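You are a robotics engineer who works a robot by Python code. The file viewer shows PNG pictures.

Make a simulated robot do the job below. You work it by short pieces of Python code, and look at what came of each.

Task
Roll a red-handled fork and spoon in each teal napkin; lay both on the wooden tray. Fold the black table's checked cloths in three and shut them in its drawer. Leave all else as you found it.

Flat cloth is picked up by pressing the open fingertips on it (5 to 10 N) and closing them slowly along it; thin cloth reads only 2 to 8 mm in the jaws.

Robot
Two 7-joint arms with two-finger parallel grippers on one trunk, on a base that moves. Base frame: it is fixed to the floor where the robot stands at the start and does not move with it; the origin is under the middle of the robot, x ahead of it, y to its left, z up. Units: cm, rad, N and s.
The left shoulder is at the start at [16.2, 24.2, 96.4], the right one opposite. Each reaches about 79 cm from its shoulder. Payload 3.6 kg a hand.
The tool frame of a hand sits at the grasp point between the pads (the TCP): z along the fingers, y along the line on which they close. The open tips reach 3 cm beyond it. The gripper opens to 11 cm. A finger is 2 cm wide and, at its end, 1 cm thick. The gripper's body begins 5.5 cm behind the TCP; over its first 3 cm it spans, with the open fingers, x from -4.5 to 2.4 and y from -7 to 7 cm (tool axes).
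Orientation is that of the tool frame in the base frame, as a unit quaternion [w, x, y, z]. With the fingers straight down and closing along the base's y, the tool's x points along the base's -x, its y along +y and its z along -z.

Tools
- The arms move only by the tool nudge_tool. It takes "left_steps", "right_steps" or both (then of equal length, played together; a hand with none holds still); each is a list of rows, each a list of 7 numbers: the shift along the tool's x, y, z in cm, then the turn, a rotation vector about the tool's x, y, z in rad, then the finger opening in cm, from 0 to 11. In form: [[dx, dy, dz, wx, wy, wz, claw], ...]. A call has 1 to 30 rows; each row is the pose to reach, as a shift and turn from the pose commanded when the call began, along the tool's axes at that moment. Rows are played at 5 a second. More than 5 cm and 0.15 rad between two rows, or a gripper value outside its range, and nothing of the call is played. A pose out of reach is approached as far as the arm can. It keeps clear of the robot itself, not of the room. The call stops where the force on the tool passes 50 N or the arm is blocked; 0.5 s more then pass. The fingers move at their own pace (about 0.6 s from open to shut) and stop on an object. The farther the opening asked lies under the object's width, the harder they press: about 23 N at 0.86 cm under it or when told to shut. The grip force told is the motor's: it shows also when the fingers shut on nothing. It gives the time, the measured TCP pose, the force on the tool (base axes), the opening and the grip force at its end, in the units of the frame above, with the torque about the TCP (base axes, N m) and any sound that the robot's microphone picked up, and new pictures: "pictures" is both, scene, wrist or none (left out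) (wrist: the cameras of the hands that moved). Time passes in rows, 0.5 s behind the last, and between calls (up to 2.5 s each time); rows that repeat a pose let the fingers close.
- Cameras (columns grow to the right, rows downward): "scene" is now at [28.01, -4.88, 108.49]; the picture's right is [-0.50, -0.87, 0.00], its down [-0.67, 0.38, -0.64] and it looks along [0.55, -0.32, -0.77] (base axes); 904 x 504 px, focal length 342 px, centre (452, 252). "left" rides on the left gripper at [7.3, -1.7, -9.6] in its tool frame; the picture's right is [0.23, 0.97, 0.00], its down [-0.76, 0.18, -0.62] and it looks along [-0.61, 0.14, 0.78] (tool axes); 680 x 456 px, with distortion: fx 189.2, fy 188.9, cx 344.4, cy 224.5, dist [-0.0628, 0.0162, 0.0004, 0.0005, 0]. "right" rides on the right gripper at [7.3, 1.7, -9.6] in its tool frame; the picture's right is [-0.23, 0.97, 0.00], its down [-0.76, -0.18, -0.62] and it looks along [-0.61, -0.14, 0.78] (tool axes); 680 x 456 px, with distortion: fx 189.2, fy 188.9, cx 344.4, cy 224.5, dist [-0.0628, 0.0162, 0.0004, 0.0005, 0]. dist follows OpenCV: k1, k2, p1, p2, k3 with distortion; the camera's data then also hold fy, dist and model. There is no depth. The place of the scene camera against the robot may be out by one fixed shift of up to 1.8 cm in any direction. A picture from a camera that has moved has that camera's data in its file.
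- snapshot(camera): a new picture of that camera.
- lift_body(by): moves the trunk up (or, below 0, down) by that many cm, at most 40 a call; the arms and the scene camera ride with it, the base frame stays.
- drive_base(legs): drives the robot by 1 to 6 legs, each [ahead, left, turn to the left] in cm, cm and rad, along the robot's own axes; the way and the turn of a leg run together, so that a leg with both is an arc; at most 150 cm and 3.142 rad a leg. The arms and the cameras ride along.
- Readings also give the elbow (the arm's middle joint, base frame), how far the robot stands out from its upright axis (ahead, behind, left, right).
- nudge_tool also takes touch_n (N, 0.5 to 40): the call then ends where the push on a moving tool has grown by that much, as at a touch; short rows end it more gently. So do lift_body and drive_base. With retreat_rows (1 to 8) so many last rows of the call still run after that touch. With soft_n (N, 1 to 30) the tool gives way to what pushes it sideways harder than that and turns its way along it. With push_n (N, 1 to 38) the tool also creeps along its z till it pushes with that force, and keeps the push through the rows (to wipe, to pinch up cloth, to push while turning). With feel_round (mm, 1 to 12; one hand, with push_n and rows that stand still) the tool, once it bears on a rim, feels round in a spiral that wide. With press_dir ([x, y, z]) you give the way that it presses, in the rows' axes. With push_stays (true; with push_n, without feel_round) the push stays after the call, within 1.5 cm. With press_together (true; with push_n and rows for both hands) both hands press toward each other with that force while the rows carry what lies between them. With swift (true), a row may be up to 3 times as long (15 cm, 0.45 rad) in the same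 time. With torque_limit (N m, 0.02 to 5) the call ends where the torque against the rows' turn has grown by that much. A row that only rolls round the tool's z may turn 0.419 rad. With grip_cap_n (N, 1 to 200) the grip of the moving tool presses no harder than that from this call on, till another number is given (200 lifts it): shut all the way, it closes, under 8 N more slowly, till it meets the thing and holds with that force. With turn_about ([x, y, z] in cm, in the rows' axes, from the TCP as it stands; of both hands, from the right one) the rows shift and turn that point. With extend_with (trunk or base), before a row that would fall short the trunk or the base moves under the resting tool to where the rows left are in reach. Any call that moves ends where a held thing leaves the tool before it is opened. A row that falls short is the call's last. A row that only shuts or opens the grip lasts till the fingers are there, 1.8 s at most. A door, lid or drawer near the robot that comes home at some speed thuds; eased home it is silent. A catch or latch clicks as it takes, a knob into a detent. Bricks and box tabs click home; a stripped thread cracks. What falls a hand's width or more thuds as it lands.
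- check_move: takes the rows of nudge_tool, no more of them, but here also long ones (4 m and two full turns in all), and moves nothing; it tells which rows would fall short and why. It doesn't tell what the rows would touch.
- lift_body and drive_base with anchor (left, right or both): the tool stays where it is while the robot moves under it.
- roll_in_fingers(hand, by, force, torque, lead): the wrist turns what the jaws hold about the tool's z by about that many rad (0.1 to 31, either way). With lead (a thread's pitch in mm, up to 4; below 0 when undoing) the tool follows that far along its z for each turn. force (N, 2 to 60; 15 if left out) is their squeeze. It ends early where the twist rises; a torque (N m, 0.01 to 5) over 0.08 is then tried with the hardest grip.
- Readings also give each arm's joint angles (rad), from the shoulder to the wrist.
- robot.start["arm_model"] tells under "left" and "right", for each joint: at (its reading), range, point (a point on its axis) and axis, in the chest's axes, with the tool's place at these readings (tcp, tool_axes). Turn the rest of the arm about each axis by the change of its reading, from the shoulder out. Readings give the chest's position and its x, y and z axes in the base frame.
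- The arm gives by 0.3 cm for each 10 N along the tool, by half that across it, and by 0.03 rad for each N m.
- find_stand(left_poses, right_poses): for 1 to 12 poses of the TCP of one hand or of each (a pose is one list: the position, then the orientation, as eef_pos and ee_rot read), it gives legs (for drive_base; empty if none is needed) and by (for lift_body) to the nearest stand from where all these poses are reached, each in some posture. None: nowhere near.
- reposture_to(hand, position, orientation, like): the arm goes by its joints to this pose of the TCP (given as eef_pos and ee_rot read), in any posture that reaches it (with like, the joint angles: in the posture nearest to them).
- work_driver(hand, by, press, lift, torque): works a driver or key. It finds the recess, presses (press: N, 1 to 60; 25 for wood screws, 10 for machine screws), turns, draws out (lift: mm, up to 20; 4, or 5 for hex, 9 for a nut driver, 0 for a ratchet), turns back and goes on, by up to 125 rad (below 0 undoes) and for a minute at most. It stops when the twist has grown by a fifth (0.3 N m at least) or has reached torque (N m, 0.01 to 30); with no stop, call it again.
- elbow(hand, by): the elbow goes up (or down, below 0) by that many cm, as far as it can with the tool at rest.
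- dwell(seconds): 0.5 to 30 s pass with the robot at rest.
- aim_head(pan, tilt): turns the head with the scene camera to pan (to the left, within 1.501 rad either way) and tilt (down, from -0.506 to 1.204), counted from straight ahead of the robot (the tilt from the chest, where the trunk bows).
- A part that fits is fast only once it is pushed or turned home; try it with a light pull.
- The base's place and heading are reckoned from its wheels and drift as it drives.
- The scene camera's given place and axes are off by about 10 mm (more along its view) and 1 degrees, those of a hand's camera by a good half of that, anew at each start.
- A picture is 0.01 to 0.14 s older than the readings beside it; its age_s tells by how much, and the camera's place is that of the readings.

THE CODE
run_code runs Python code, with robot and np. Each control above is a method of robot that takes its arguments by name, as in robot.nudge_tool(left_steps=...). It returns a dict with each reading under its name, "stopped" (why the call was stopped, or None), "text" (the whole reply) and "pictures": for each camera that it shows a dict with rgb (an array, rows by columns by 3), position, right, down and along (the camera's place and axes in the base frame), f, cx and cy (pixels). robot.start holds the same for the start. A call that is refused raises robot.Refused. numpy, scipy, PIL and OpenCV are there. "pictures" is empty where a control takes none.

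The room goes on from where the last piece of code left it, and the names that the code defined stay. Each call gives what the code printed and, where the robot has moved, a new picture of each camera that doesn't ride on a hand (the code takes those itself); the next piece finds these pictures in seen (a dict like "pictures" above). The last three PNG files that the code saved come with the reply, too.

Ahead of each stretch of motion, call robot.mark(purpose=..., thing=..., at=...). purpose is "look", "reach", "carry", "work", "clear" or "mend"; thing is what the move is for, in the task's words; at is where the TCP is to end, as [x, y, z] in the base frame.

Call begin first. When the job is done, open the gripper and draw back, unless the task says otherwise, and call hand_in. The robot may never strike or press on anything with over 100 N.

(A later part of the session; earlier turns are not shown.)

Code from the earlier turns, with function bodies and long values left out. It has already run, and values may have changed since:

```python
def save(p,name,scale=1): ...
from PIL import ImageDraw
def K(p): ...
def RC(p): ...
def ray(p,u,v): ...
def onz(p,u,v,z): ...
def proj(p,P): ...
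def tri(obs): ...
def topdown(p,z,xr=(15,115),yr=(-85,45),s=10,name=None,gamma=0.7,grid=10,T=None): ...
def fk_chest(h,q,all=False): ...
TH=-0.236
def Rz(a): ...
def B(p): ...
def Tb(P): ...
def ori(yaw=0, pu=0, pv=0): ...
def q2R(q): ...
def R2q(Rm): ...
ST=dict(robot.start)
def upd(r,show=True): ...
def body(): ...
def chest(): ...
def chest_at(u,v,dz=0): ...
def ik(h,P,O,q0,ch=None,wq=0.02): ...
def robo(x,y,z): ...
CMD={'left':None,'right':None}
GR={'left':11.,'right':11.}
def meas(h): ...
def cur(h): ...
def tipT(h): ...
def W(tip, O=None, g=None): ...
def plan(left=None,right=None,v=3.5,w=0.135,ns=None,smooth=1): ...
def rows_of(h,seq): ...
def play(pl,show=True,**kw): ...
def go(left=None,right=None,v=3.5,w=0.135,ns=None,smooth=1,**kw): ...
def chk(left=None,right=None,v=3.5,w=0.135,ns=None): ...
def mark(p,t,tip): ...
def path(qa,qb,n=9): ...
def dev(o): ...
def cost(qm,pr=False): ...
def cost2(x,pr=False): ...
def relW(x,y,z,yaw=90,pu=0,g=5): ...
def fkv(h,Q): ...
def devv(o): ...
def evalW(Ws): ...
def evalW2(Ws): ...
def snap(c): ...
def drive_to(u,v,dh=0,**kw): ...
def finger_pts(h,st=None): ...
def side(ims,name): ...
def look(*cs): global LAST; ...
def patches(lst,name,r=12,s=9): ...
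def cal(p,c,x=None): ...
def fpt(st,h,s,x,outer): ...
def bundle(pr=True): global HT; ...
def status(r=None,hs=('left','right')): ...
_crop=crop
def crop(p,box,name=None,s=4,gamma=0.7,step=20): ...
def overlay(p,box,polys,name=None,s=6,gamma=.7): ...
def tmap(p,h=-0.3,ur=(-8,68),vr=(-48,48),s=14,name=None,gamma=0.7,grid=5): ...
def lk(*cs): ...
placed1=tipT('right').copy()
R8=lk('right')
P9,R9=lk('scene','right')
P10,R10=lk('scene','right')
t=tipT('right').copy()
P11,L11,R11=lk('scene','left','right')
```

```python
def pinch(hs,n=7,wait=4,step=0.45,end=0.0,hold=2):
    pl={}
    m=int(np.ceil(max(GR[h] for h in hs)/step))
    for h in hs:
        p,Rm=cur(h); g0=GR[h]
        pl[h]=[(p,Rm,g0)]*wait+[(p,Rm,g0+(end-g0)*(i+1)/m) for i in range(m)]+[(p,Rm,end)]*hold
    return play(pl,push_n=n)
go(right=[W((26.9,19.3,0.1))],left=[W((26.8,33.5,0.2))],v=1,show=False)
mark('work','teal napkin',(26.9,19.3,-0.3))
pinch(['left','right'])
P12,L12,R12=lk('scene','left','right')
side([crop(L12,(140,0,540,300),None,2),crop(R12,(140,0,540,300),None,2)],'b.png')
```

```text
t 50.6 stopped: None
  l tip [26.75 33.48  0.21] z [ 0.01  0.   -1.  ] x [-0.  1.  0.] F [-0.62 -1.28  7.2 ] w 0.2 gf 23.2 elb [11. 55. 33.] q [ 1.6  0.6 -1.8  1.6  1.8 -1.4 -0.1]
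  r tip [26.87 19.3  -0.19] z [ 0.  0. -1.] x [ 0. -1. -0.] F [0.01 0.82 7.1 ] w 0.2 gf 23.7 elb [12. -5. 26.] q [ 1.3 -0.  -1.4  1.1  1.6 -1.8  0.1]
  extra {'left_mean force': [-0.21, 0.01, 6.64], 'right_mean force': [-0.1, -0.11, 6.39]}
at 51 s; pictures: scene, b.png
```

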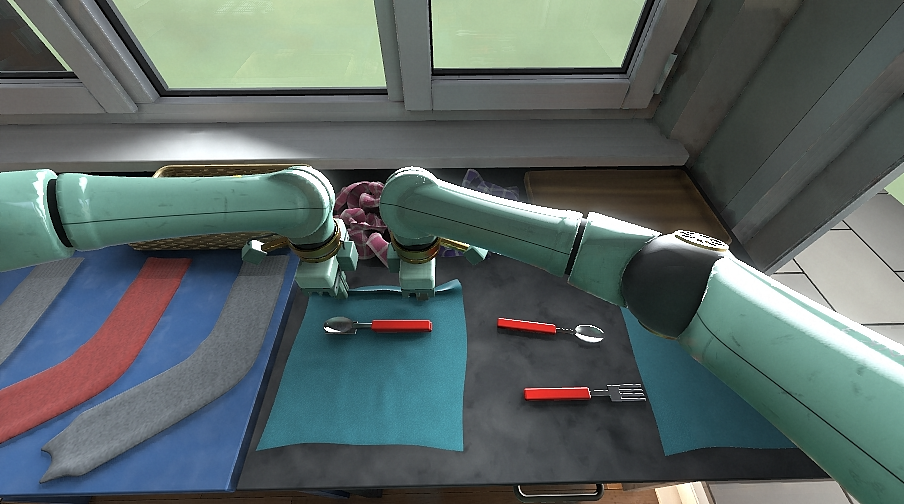

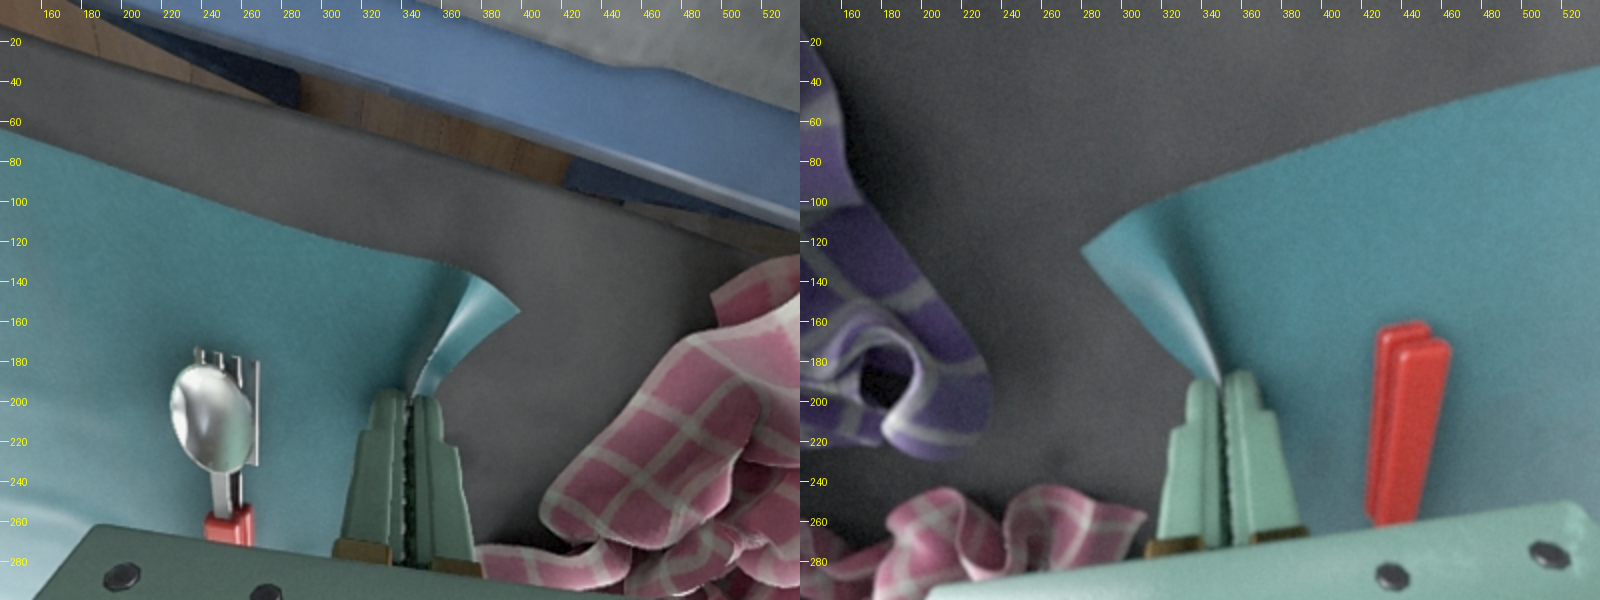

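```python
DH={'left':0.35,'right':0.0}
def both(pts,vl,vr,g=None):
    # pts: (u,h,pu[,g]) for both hands
    Lw=[W((p[0],vl,p[1]+DH['left']),ori(-90,p[2]),p[3] if len(p)>3 else g) for p in pts]
    Rw=[W((p[0],vr,p[1]+DH['right']),ori(90,p[2]),p[3] if len(p)>3 else g) for p in pts]
    return dict(left=Lw,right=Rw)
pts=[(26.3,2.0,5),(24.4,3.9,15),(21.8,4.5,27),(19.9,3.6,37),(19.1,2.7,43)]
chk(**both(pts,33.5,19.3))
mark('work','teal napkin',(19.1,19.3,2.7))
go(**both(pts,33.5,19.3),v=1.3)
P13,L13,R13=lk('scene','left','right')
side([crop(L13,(140,0,540,300),None,2),crop(R13,(140,0,540,300),None,2)],'b.png')
```

```text
8 rows: every row is in reach
t 53.7 stopped: None
  l tip [19.06 33.48  2.82] z [ 0.68 -0.   -0.74] x [ 0.  1. -0.] F [ 0.47 -1.94  0.2 ] w 0.2 gf 22.4 elb [ 6. 61. 29.] q [ 1.4  0.8 -2.   2.3  0.6 -1.7  0.8]
  r tip [19.14 19.26  2.48] z [ 0.68 -0.   -0.74] x [-0.01 -1.   -0.  ] F [ 0.68  2.32 -0.4 ] w 0.2 gf 23.0 elb [10. -9. 22.] q [ 1.2  0.1 -1.8  1.9  1.  -2.1  1. ]
at 54 s; pictures: scene, b.png
```

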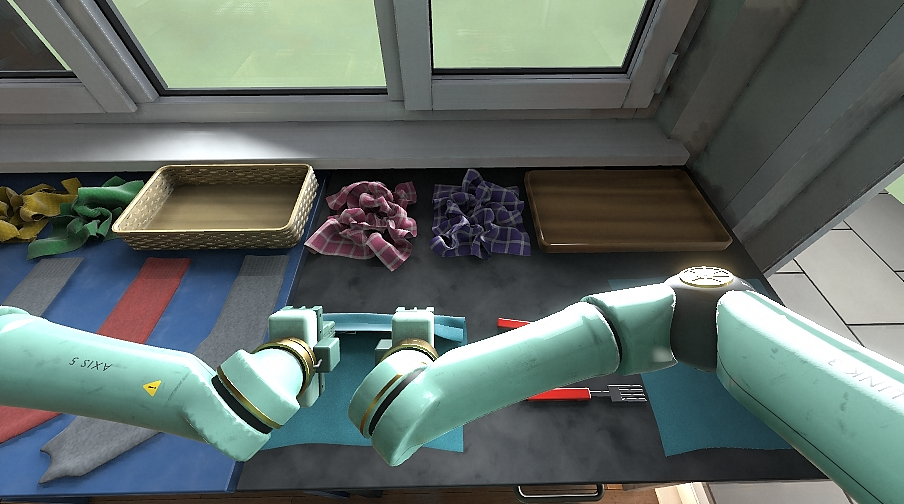

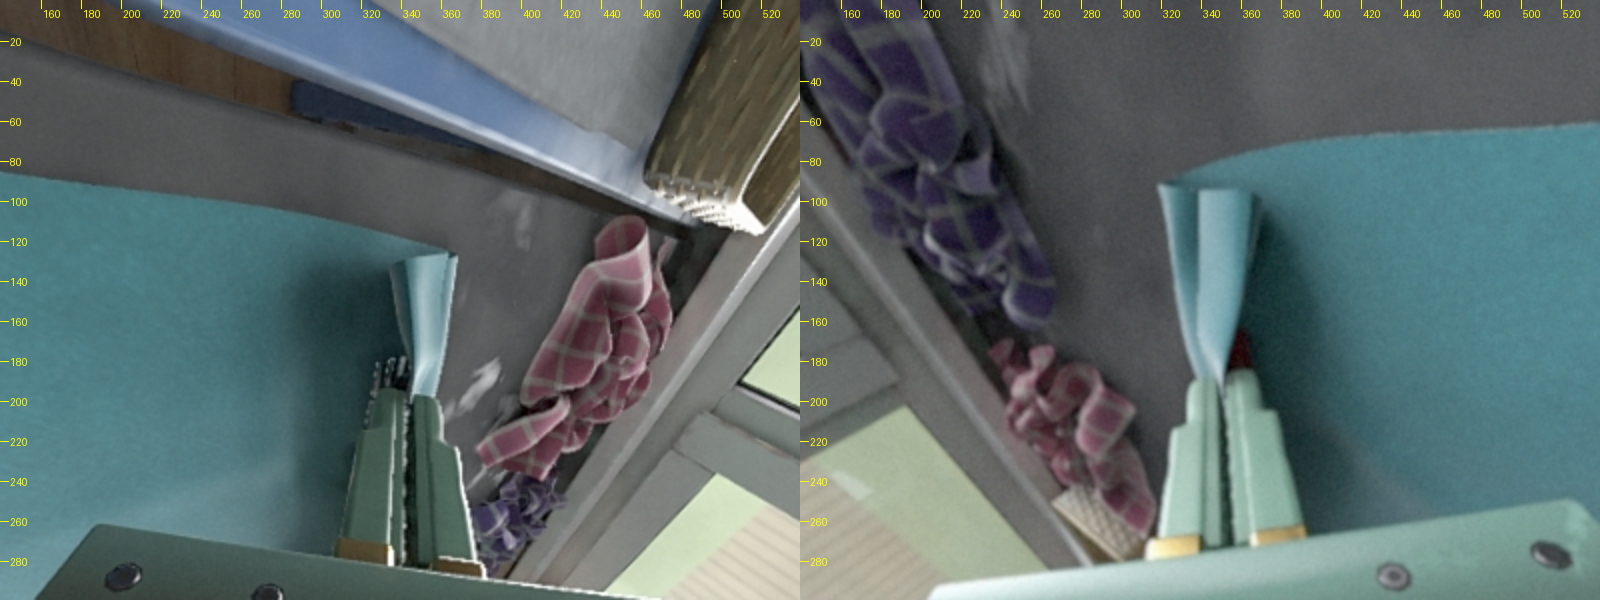

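```python
side([overlay(R13,(280,60,420,230),[B([[21.8,18,0],[21.8,18,1.6],[20.2,18,1.6],[20.2,18,0]]),B([[u,12.6,-.2] for u in(20,22,24)])],None,5),overlay(L13,(280,90,420,260),[B([[22.2,35,0],[22.2,35,1.6],[19.6,35,1.6],[19.6,35,0]]),B([[u,39.2,-.2] for u in(20,22,24)])],None,5)],'a.png')
crop(P13,(300,295,480,360),'b.png',8)
```

```text
at 54 s; pictures: a.png, b.png
```

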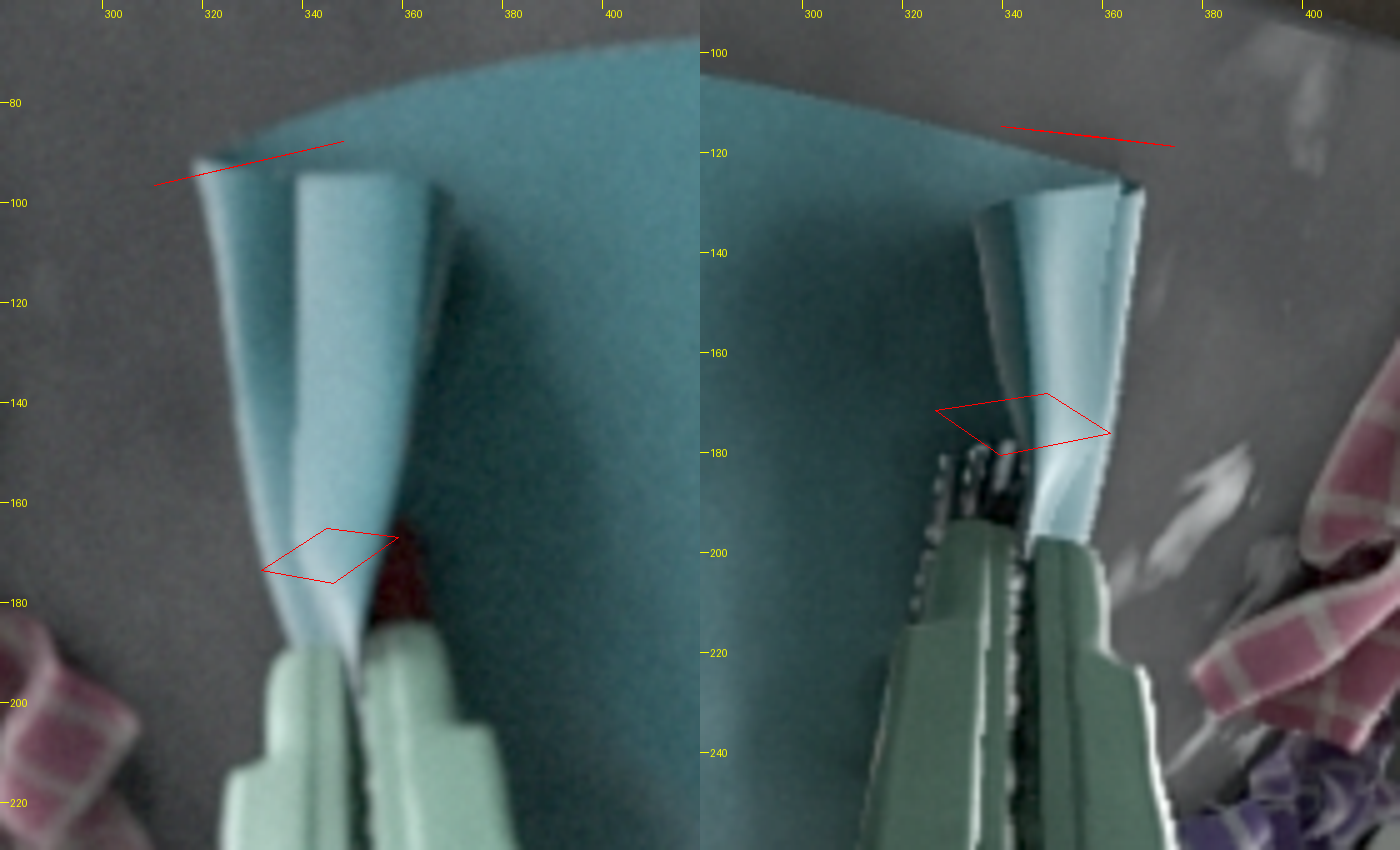

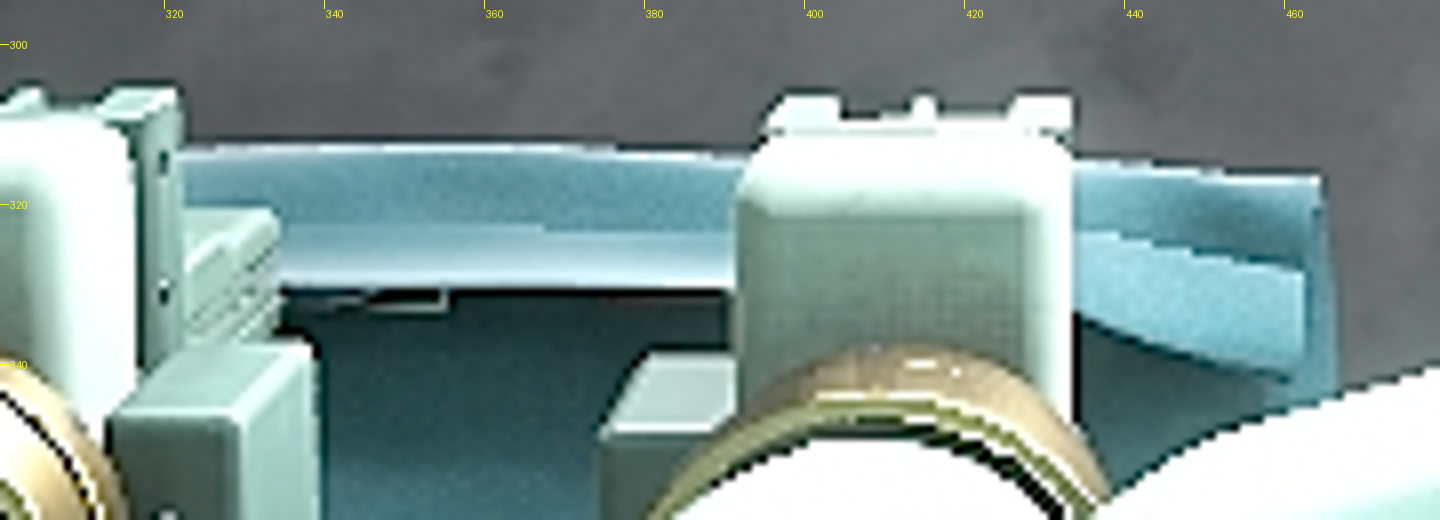

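```python
mark('clear','teal napkin',(14,19.3,6))
go(**both([(18.8,2.7,43,1.0),(18.5,2.8,43,2.2),(17.0,3.3,42,2.6),(14.5,5,36,3.0)],33.5,19.3),v=1.3,ns=[2,2,0,0])
P14,L14,R14=lk('scene','left','right')
side([crop(L14,(200,60,520,300),None,2.5),crop(R14,(180,30,500,270),None,2.5)],'a.png')
crop(P14,(280,285,490,380),'b.png',7)
```

```text
t 56.0 stopped: None
  l tip [14.57 33.62  5.11] z [ 0.58 -0.01 -0.81] x [ 0.  1. -0.] F [ 0.41 -0.    0.2 ] w 3.0 gf 0.1 elb [ 5. 62. 30.] q [ 1.4  0.9 -2.   2.5  0.8 -1.9  0.8]
  r tip [14.53 19.31  4.76] z [ 0.59  0.   -0.81] x [-0.01 -1.   -0.01] F [ 0.34  0.29 -0.5 ] w 2.88 gf 0.1 elb [10. -8. 21.] q [ 1.2  0.1 -1.7  2.   1.2 -2.4  1.1]
at 56 s; pictures: scene, a.png, b.png
```

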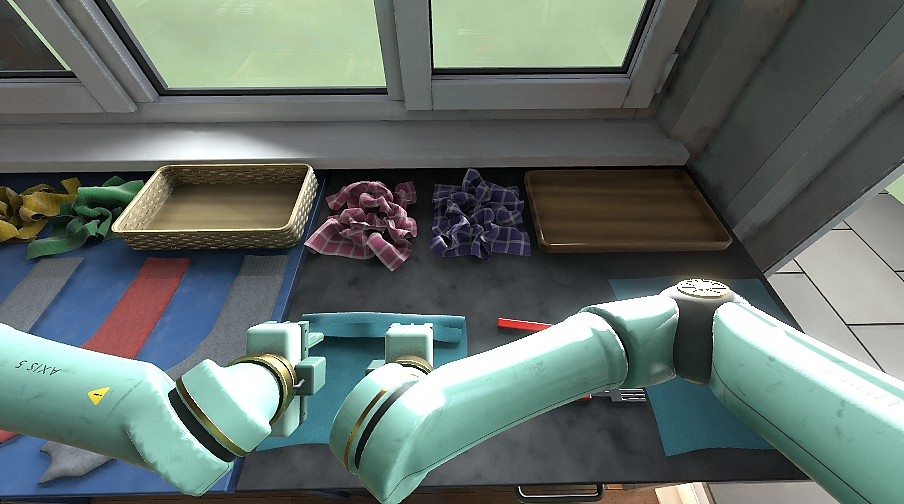

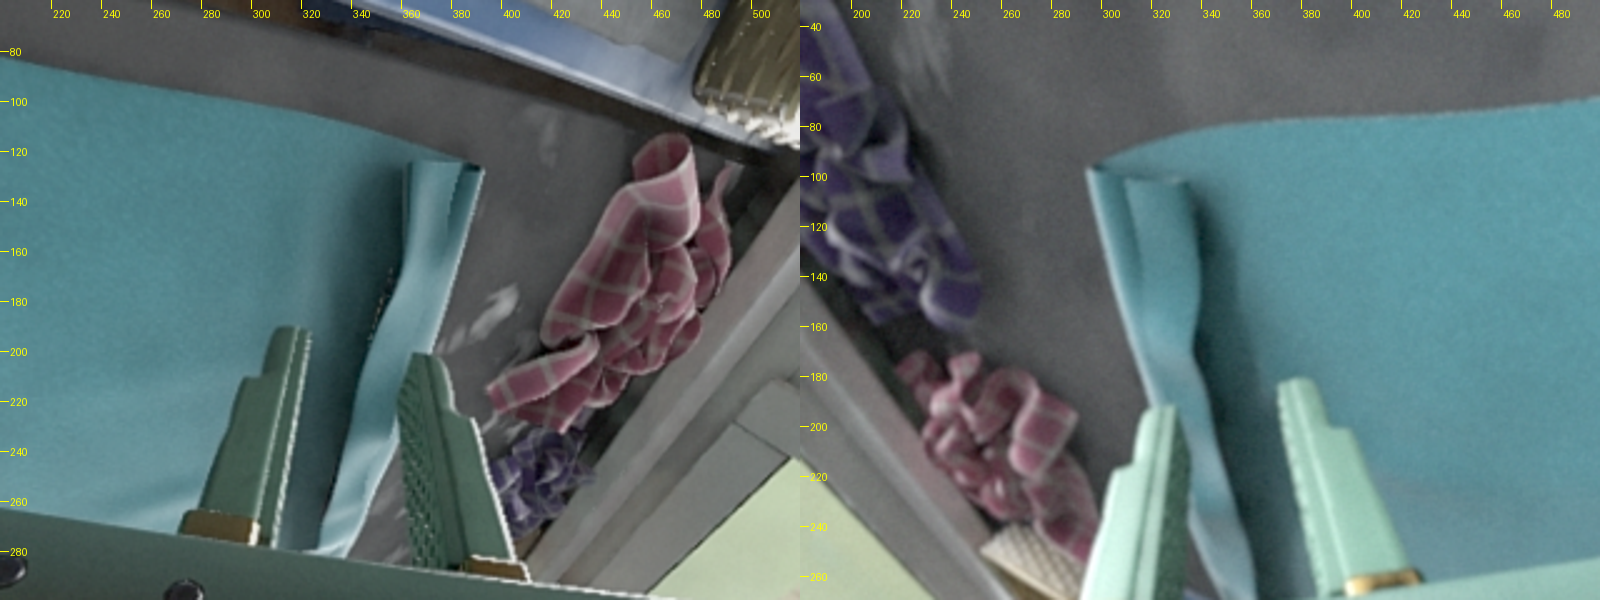

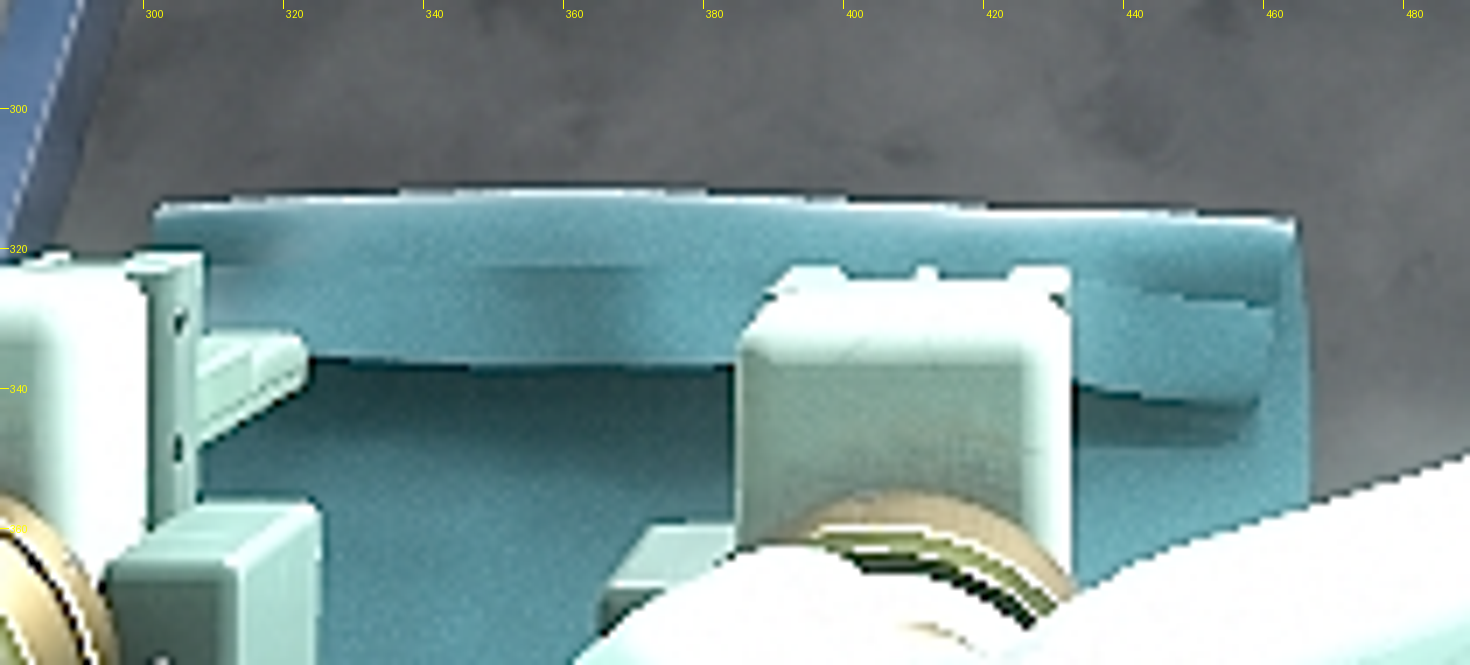

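```python
mark('reach','teal napkin',(4.2,15.1,0))
Lw=[W((7,37.5,4),ori(-15,5),2.6),W((4.2,38.2,1.8),ori(0))]; Rw=[W((7,15.5,4),ori(15,5),2.6),W((4.2,15.1,1.5),ori(0))]
chk(left=Lw,right=Rw)
go(left=Lw,right=Rw,v=[3,2],w=0.145)
P15,L15,R15=lk('scene','left','right')
side([tmap(L15,0.1,ur=(-4,26),vr=(24,48),s=25,grid=2),tmap(R15,-0.2,ur=(-4,26),vr=(4,28),s=25,grid=2)],'a.png')
tmap(P15,-0.2,ur=(-2,36),vr=(6,46),s=25,grid=2,name='b.png')
```

```text
14 rows: every row is in reach
t 58.9 stopped: None
  l tip [ 4.18 38.29  1.58] z [-0.  0. -1.] x [-1.  0.  0.] F [ 0.39 -0.32  0.2 ] w 2.7 gf 0.1 elb [-1. 66. 30.] q [ 1.2  1.1 -1.7  2.5  1.4 -1.7  2. ]
  r tip [ 4.21 15.09  1.28] z [-0.01 -0.   -1.  ] x [-1.    0.    0.01] F [0.1  0.02 0.1 ] w 2.58 gf 0.1 elb [  9. -13.  21.] q [ 1.1  0.2 -1.6  2.1  1.7 -2.2  2.5]
at 59 s; pictures: scene, a.png, b.png
```

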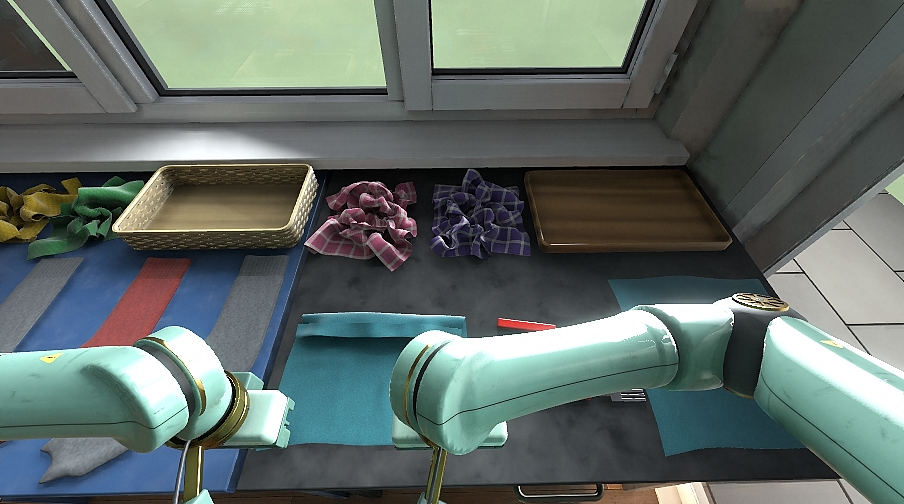

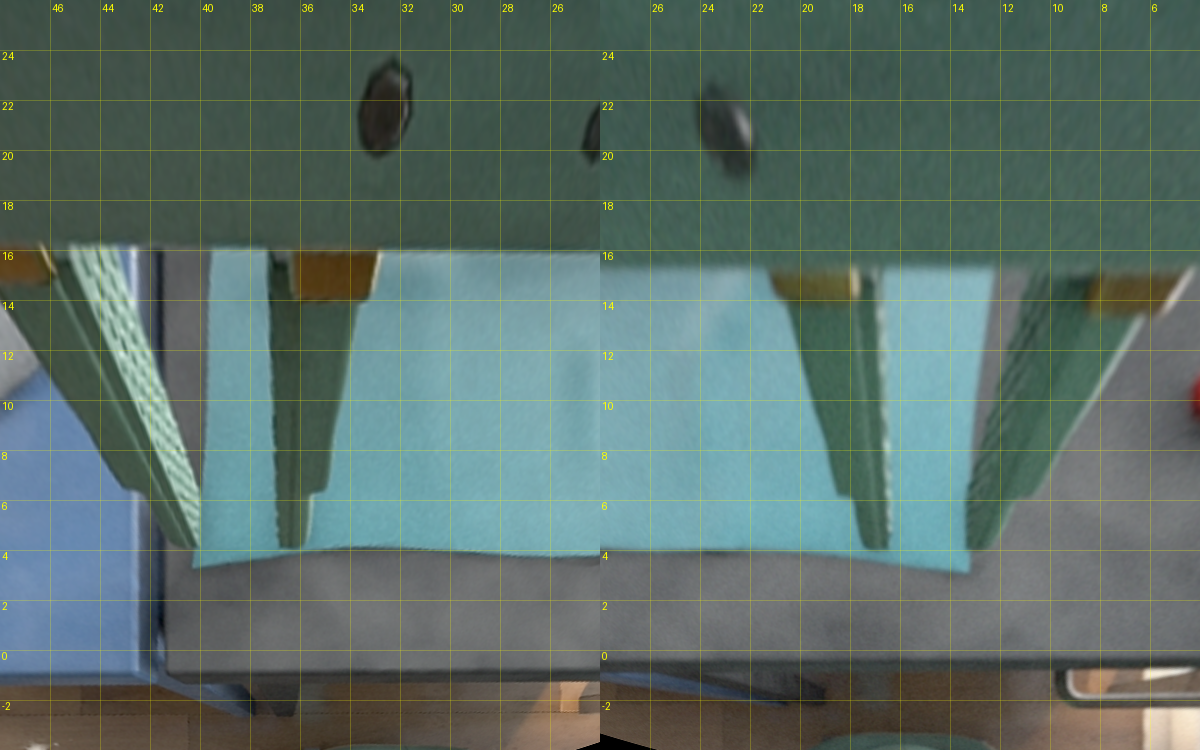

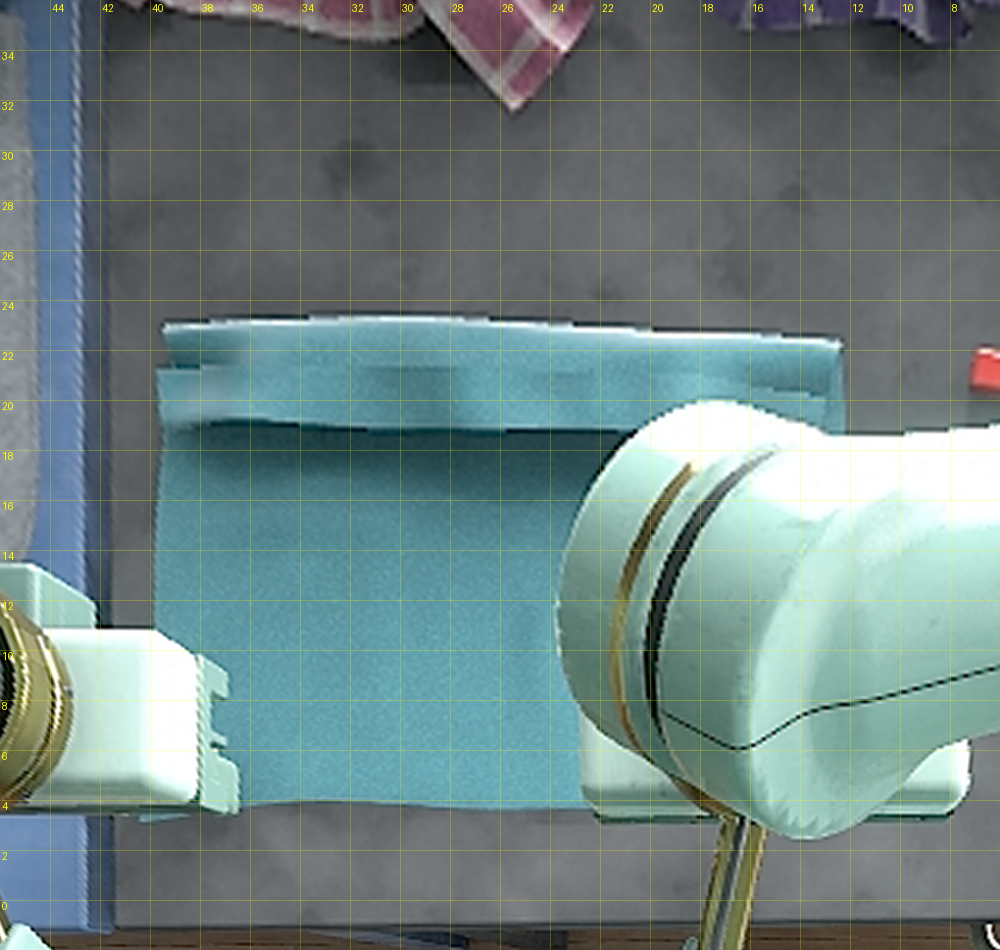

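```python
def pinch(hs,n=7,wait=4,step=0.45,end=0.0,hold=2,shift=None):
    pl={}
    m=int(np.ceil(max(GR[h] for h in hs)/step))
    for h in hs:
        p,Rm=cur(h); g0=GR[h]; s=Rz(TH)@np.array(shift[h],float) if shift and h in shift else np.zeros(3)
        pl[h]=[(p,Rm,g0)]*wait+[(p+s*(i+1)/m,Rm,g0+(end-g0)*(i+1)/m) for i in range(m)]+[(p+s,Rm,end)]*hold
    return play(pl,push_n=n)
CMD['left']=CMD['right']=None
go(right=[W((4.5,15.05,0.0),ori(0))],left=[W((4.7,38.45,0.35),ori(0))],v=1,show=False)
mark('work','teal napkin',(4.5,16.2,-0.2))
pinch(['left','right'],shift={'left':(0,-1.25,0),'right':(0,1.25,0)},wait=3)
P16,L16,R16=lk('scene','left','right')
side([crop(L16,(200,100,500,300),None,2.5),crop(R16,(200,100,500,300),None,2.5)],'b.png')
```

```text
t 62.4 stopped: None
  l tip [ 4.73 37.26  0.38] z [ 0. -0. -1.] x [-1.    0.01 -0.  ] F [0.09 1.77 6.9 ] w 0.25 gf 2.3 elb [-0. 65. 29.] q [ 1.2  1.  -1.7  2.4  1.4 -1.7  2. ]
  r tip [ 4.47 16.3  -0.19] z [ 0.  0. -1.] x [-1.  0. -0.] F [ 0.64 -1.8   7.1 ] w 0.0 gf 17.9 elb [  8. -12.  20.] q [ 1.1  0.2 -1.6  2.   1.6 -2.1  2.5]
  extra {'left_mean force': [0.65, 1.73, 7.05], 'right_mean force': [-0.32, -1.84, 7.15]}
at 62 s; pictures: scene, b.png
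```

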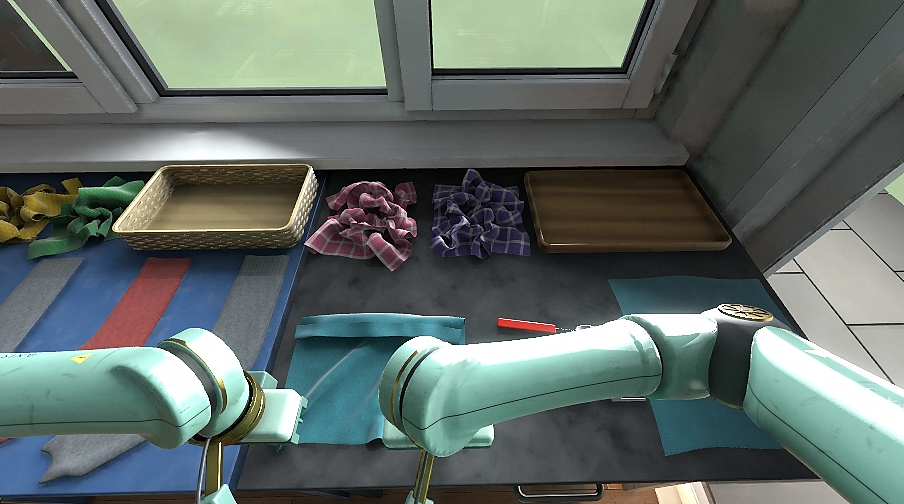

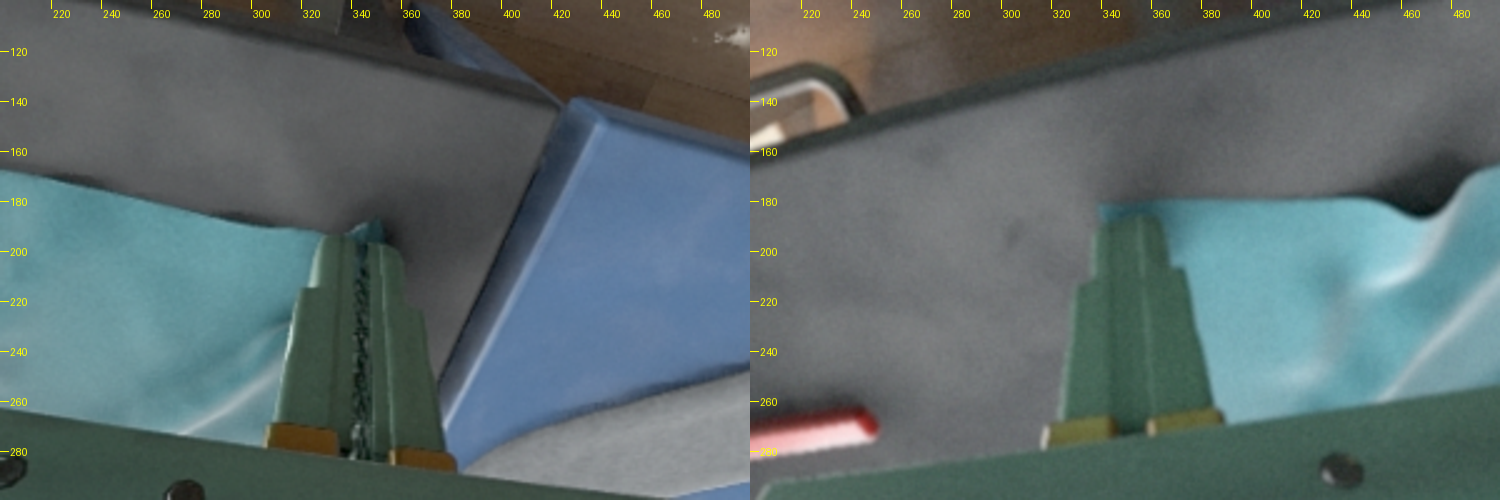

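```python
mark('mend','teal napkin',(4.6,17.8,0))
go(right=[W((4.5,16.3,0.7),ori(0),0.3),W((4.6,17.8,1.0),None,3.4),W(None,None,3.4)],ns=[1,2,1],smooth=0)
P17,L17,R17=lk('scene','left','right')
side([crop(L17,(280,160,400,260),None,5),tmap(R17,-0.2,ur=(-2,16),vr=(8,30),s=35,grid=2)],'b.png')
```

```text
t 63.4 stopped: None
  l tip [ 4.74 37.24  0.38] z [ 0.   -0.01 -1.  ] x [-1.    0.01 -0.  ] F [-0.35  1.87  7.1 ] w 0.25 gf 2.6 elb [-0. 65. 29.] q [ 1.2  1.  -1.7  2.4  1.4 -1.7  2. ]
  r tip [ 4.63 17.8   0.76] z [ 0.01  0.   -1.  ] x [-1.    0.   -0.01] F [0. 0. 0.] w 3.4 gf 0.0 elb [  9. -11.  20.] q [ 1.1  0.2 -1.6  2.   1.6 -2.1  2.5]
at 63 s; pictures: scene, b.png
```

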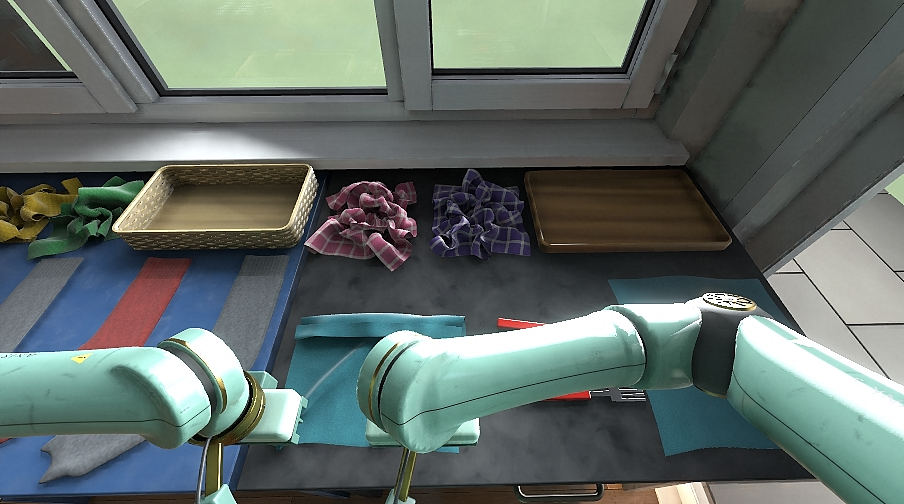

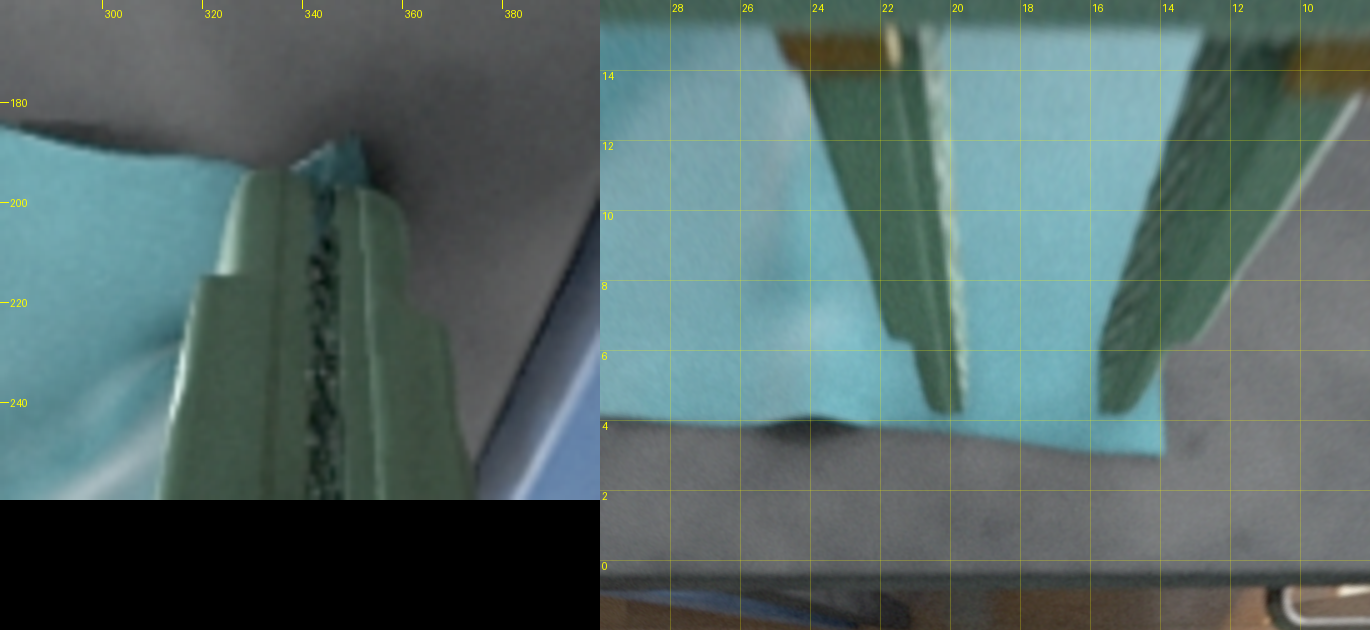

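```python
CMD['right']=None
go(right=[W((4.5,16.15,0.05),ori(0),3.4)],left=[W(None,None,0.0)],v=1,ns=[2],show=False)
pinch(['right'],shift={'right':(0,0.8,0)},wait=3,step=0.4,n=8,hold=3)
P17,L17,R17=lk('scene','left','right')
side([crop(L17,(200,100,500,300),None,2.5),crop(R17,(200,100,500,300),None,2.5)],'b.png')
```

```text
t 69.8 stopped: None
  l tip [ 4.74 37.23  0.38] z [ 0.   -0.01 -1.  ] x [-1.    0.01 -0.  ] F [0.81 1.33 6.9 ] w 0.25 gf 3.1 elb [-0. 65. 29.] q [ 1.2  1.  -1.7  2.4  1.4 -1.7  2. ]
  r tip [ 4.48 16.92 -0.2 ] z [-0. -0. -1.] x [-1. -0.  0.] F [-0.94 -1.67  9.1 ] w 0.2 gf 23.0 elb [  8. -12.  20.] q [ 1.1  0.2 -1.6  2.   1.6 -2.1  2.5]
  extra {'left_mean force': [0.84, 1.43, 6.62], 'right_mean force': [-0.95, -1.44, 7.37]}
at 70 s; pictures: scene, b.png
```

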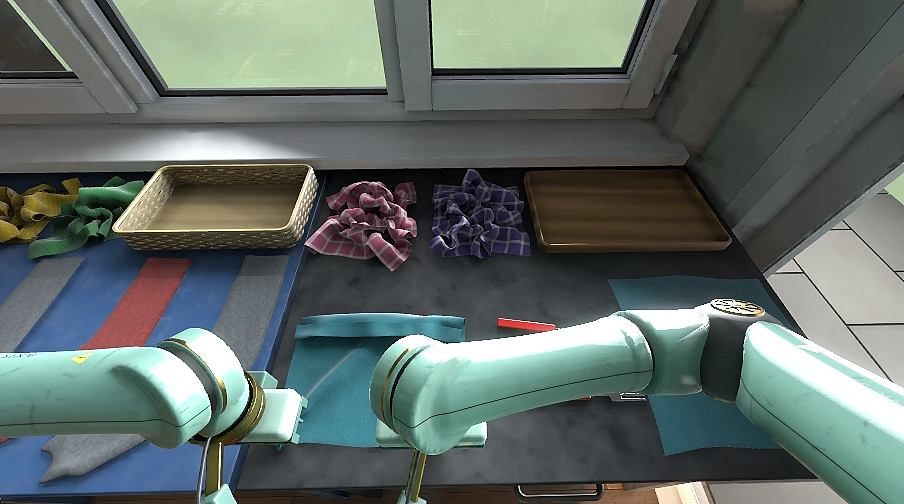

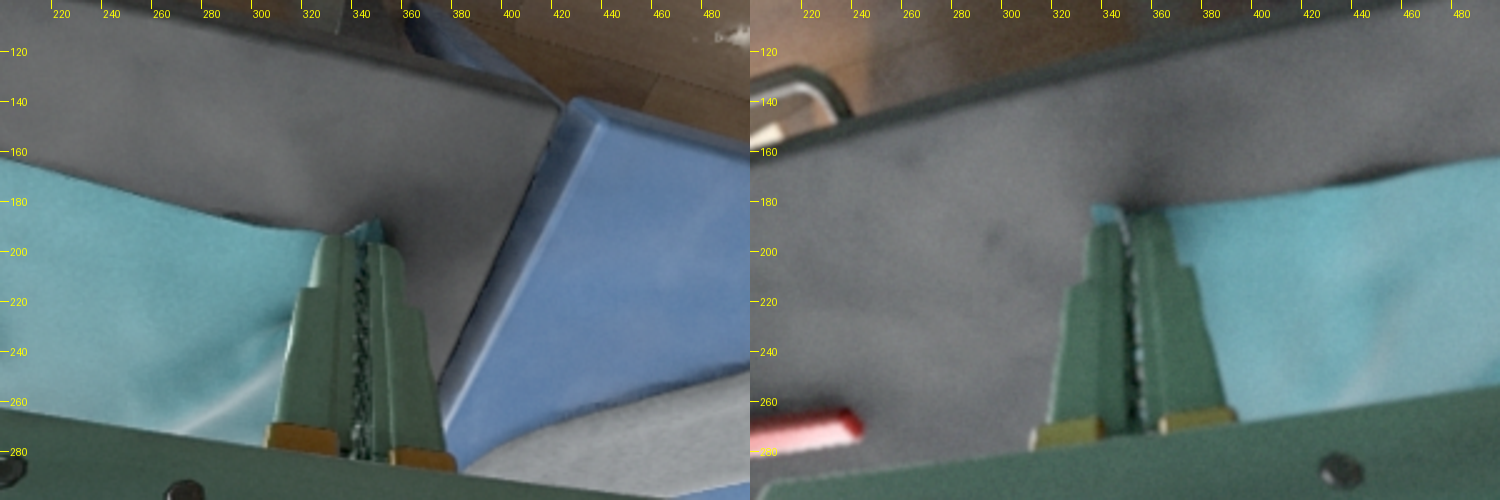

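```python
DH={'left':0.45,'right':0.0}
def both(pts,vl,vr,g=None,yaw=90):
    Lw=[W((p[0],vl,p[1]+DH['left']),ori(-yaw,p[2]),p[3] if len(p)>3 else g) for p in pts]
    Rw=[W((p[0],vr,p[1]+DH['right']),ori(yaw,p[2]),p[3] if len(p)>3 else g) for p in pts]
    return dict(left=Lw,right=Rw)
pts=[(5.6,2.0,0),(8.5,5,0),(13,7.8,0),(18.5,9,0),(23.5,7.5,0),(27.5,4.2,0),(29.5,1.6,0)]
chk(**both(pts,37.2,16.9,0,yaw=0))
mark('work','teal napkin',(29.5,16.9,1.6))
go(**both(pts,37.2,16.9,0,yaw=0),v=2.0)
P18,L18,R18=lk('scene','left','right')
side([crop(L18,(100,0,560,300),None,1.8),crop(R18,(140,0,600,300),None,1.8)],'b.png')
crop(P18,(280,250,490,380),'a.png',7)
```

```text
12 rows: every row is in reach
t 74.8 stopped: None
  l tip [29.53 37.27  1.72] z [-0.  0. -1.] x [-1.   -0.01  0.  ] F [ 0.22 -0.05 -0.2 ] w 0.15 gf 23.1 elb [ 9. 57. 29.] q [ 1.4  0.7 -1.5  1.5  1.8 -1.7  1.4]
  r tip [29.45 16.83  1.33] z [-0. -0. -1.] x [-1.    0.01  0.  ] F [-0.22  0.05  0.3 ] w 0.2 gf 22.5 elb [12. -6. 24.] q [ 1.2  0.  -1.2  1.1  1.6 -2.   1.6]
at 75 s; pictures: scene, b.png, a.png
```

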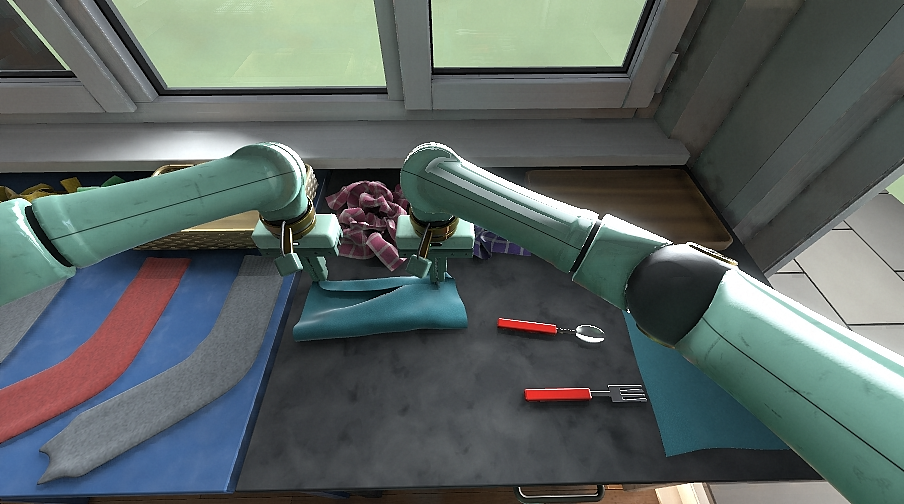

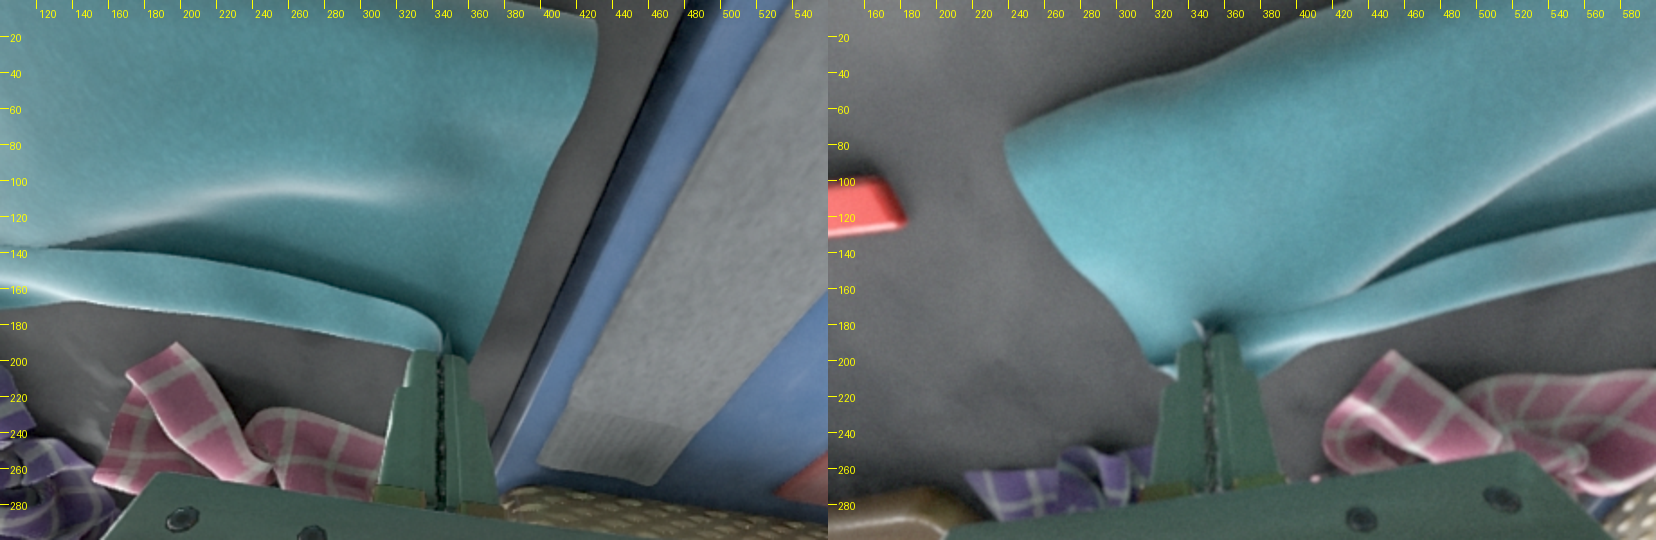

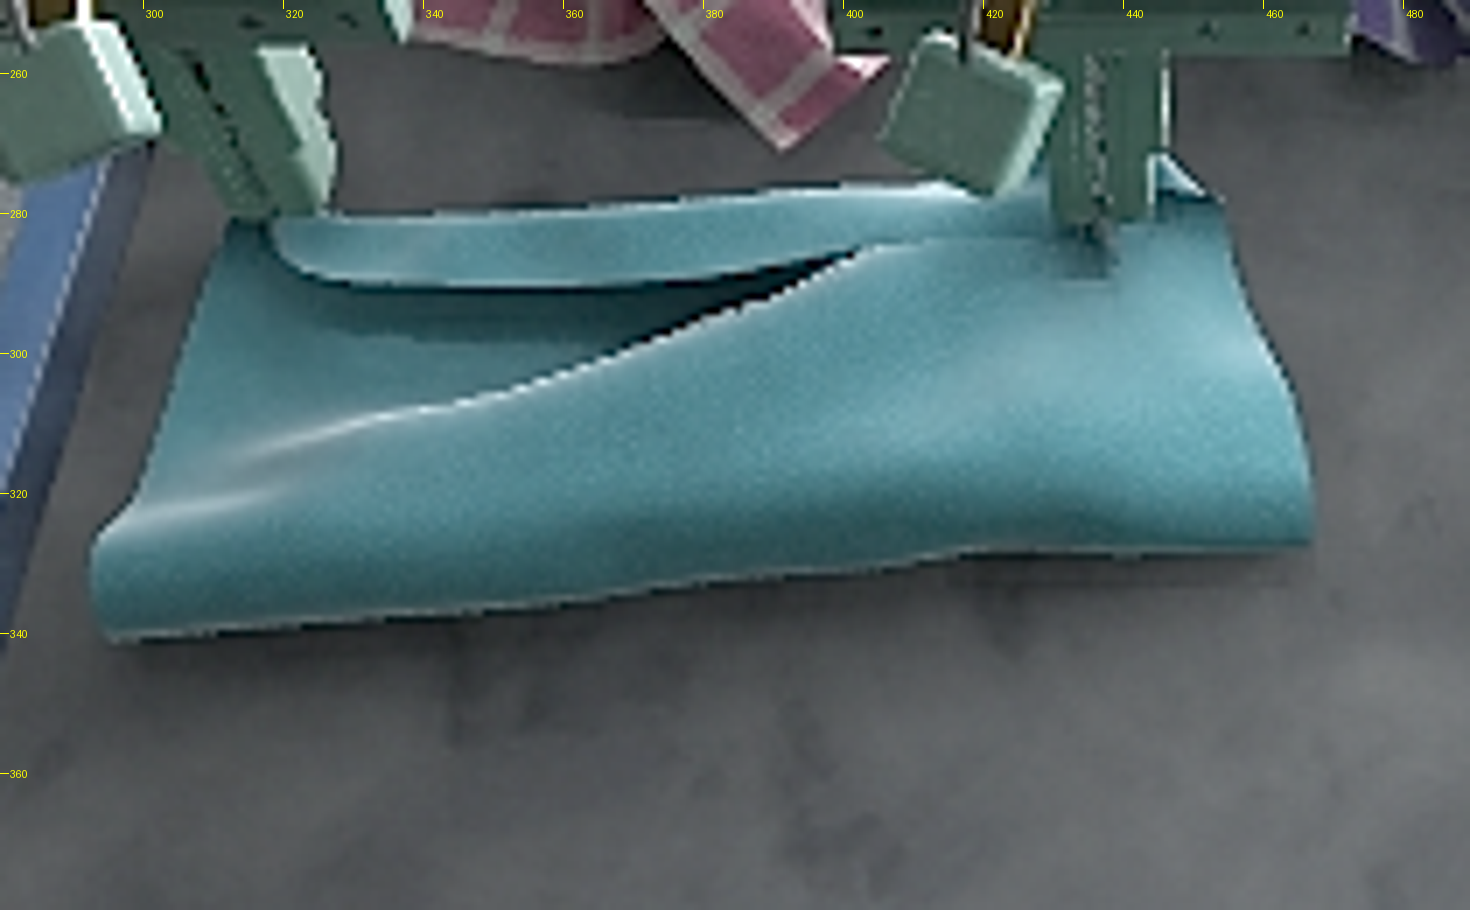

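```python
mark('clear','teal napkin',(27,14,7))
go(left=[W((29.9,37.3,1.7),None,1.2),W((30.4,37.6,2.2),None,2.6),W((29.5,39,7),ori(-15),3),W((22,42,9),ori(-80),5)],
   right=[W((29.9,16.8,1.3),None,1.2),W((30.4,16.5,1.8),None,2.6),W((29.5,15,7),ori(15),3),W((23,14,7),ori(90),6)],v=[1,1,3,3],ns=[2,1,0,0],w=.145)
P19,L19,R19=lk('scene','left','right')
side([crop(L19,(100,0,560,300),None,1.8),crop(R19,(140,0,600,300),None,1.8)],'b.png')
tmap(P19,1.0,ur=(12,38),vr=(8,44),s=35,grid=2,name='a.png')
```

```text
t 78.2 stopped: None
  l tip [22.   42.03  8.72] z [-0.01  0.   -1.  ] x [-0.18  0.98  0.01] F [ 0.24 -0.15  0.1 ] w 5.05 gf 0.1 elb [ 3. 64. 32.] q [ 1.4  1.  -1.3  2.   1.9 -1.9  0.2]
  r tip [22.95 13.91  6.65] z [-0.01  0.   -1.  ] x [ 0. -1. -0.] F [ 0.17  0.14 -0.1 ] w 6.0 gf 0.1 elb [ 11. -12.  24.] q [ 1.2  0.2 -1.2  1.6  1.8 -2.3  0.5]
at 78 s; pictures: scene, b.png, a.png
```

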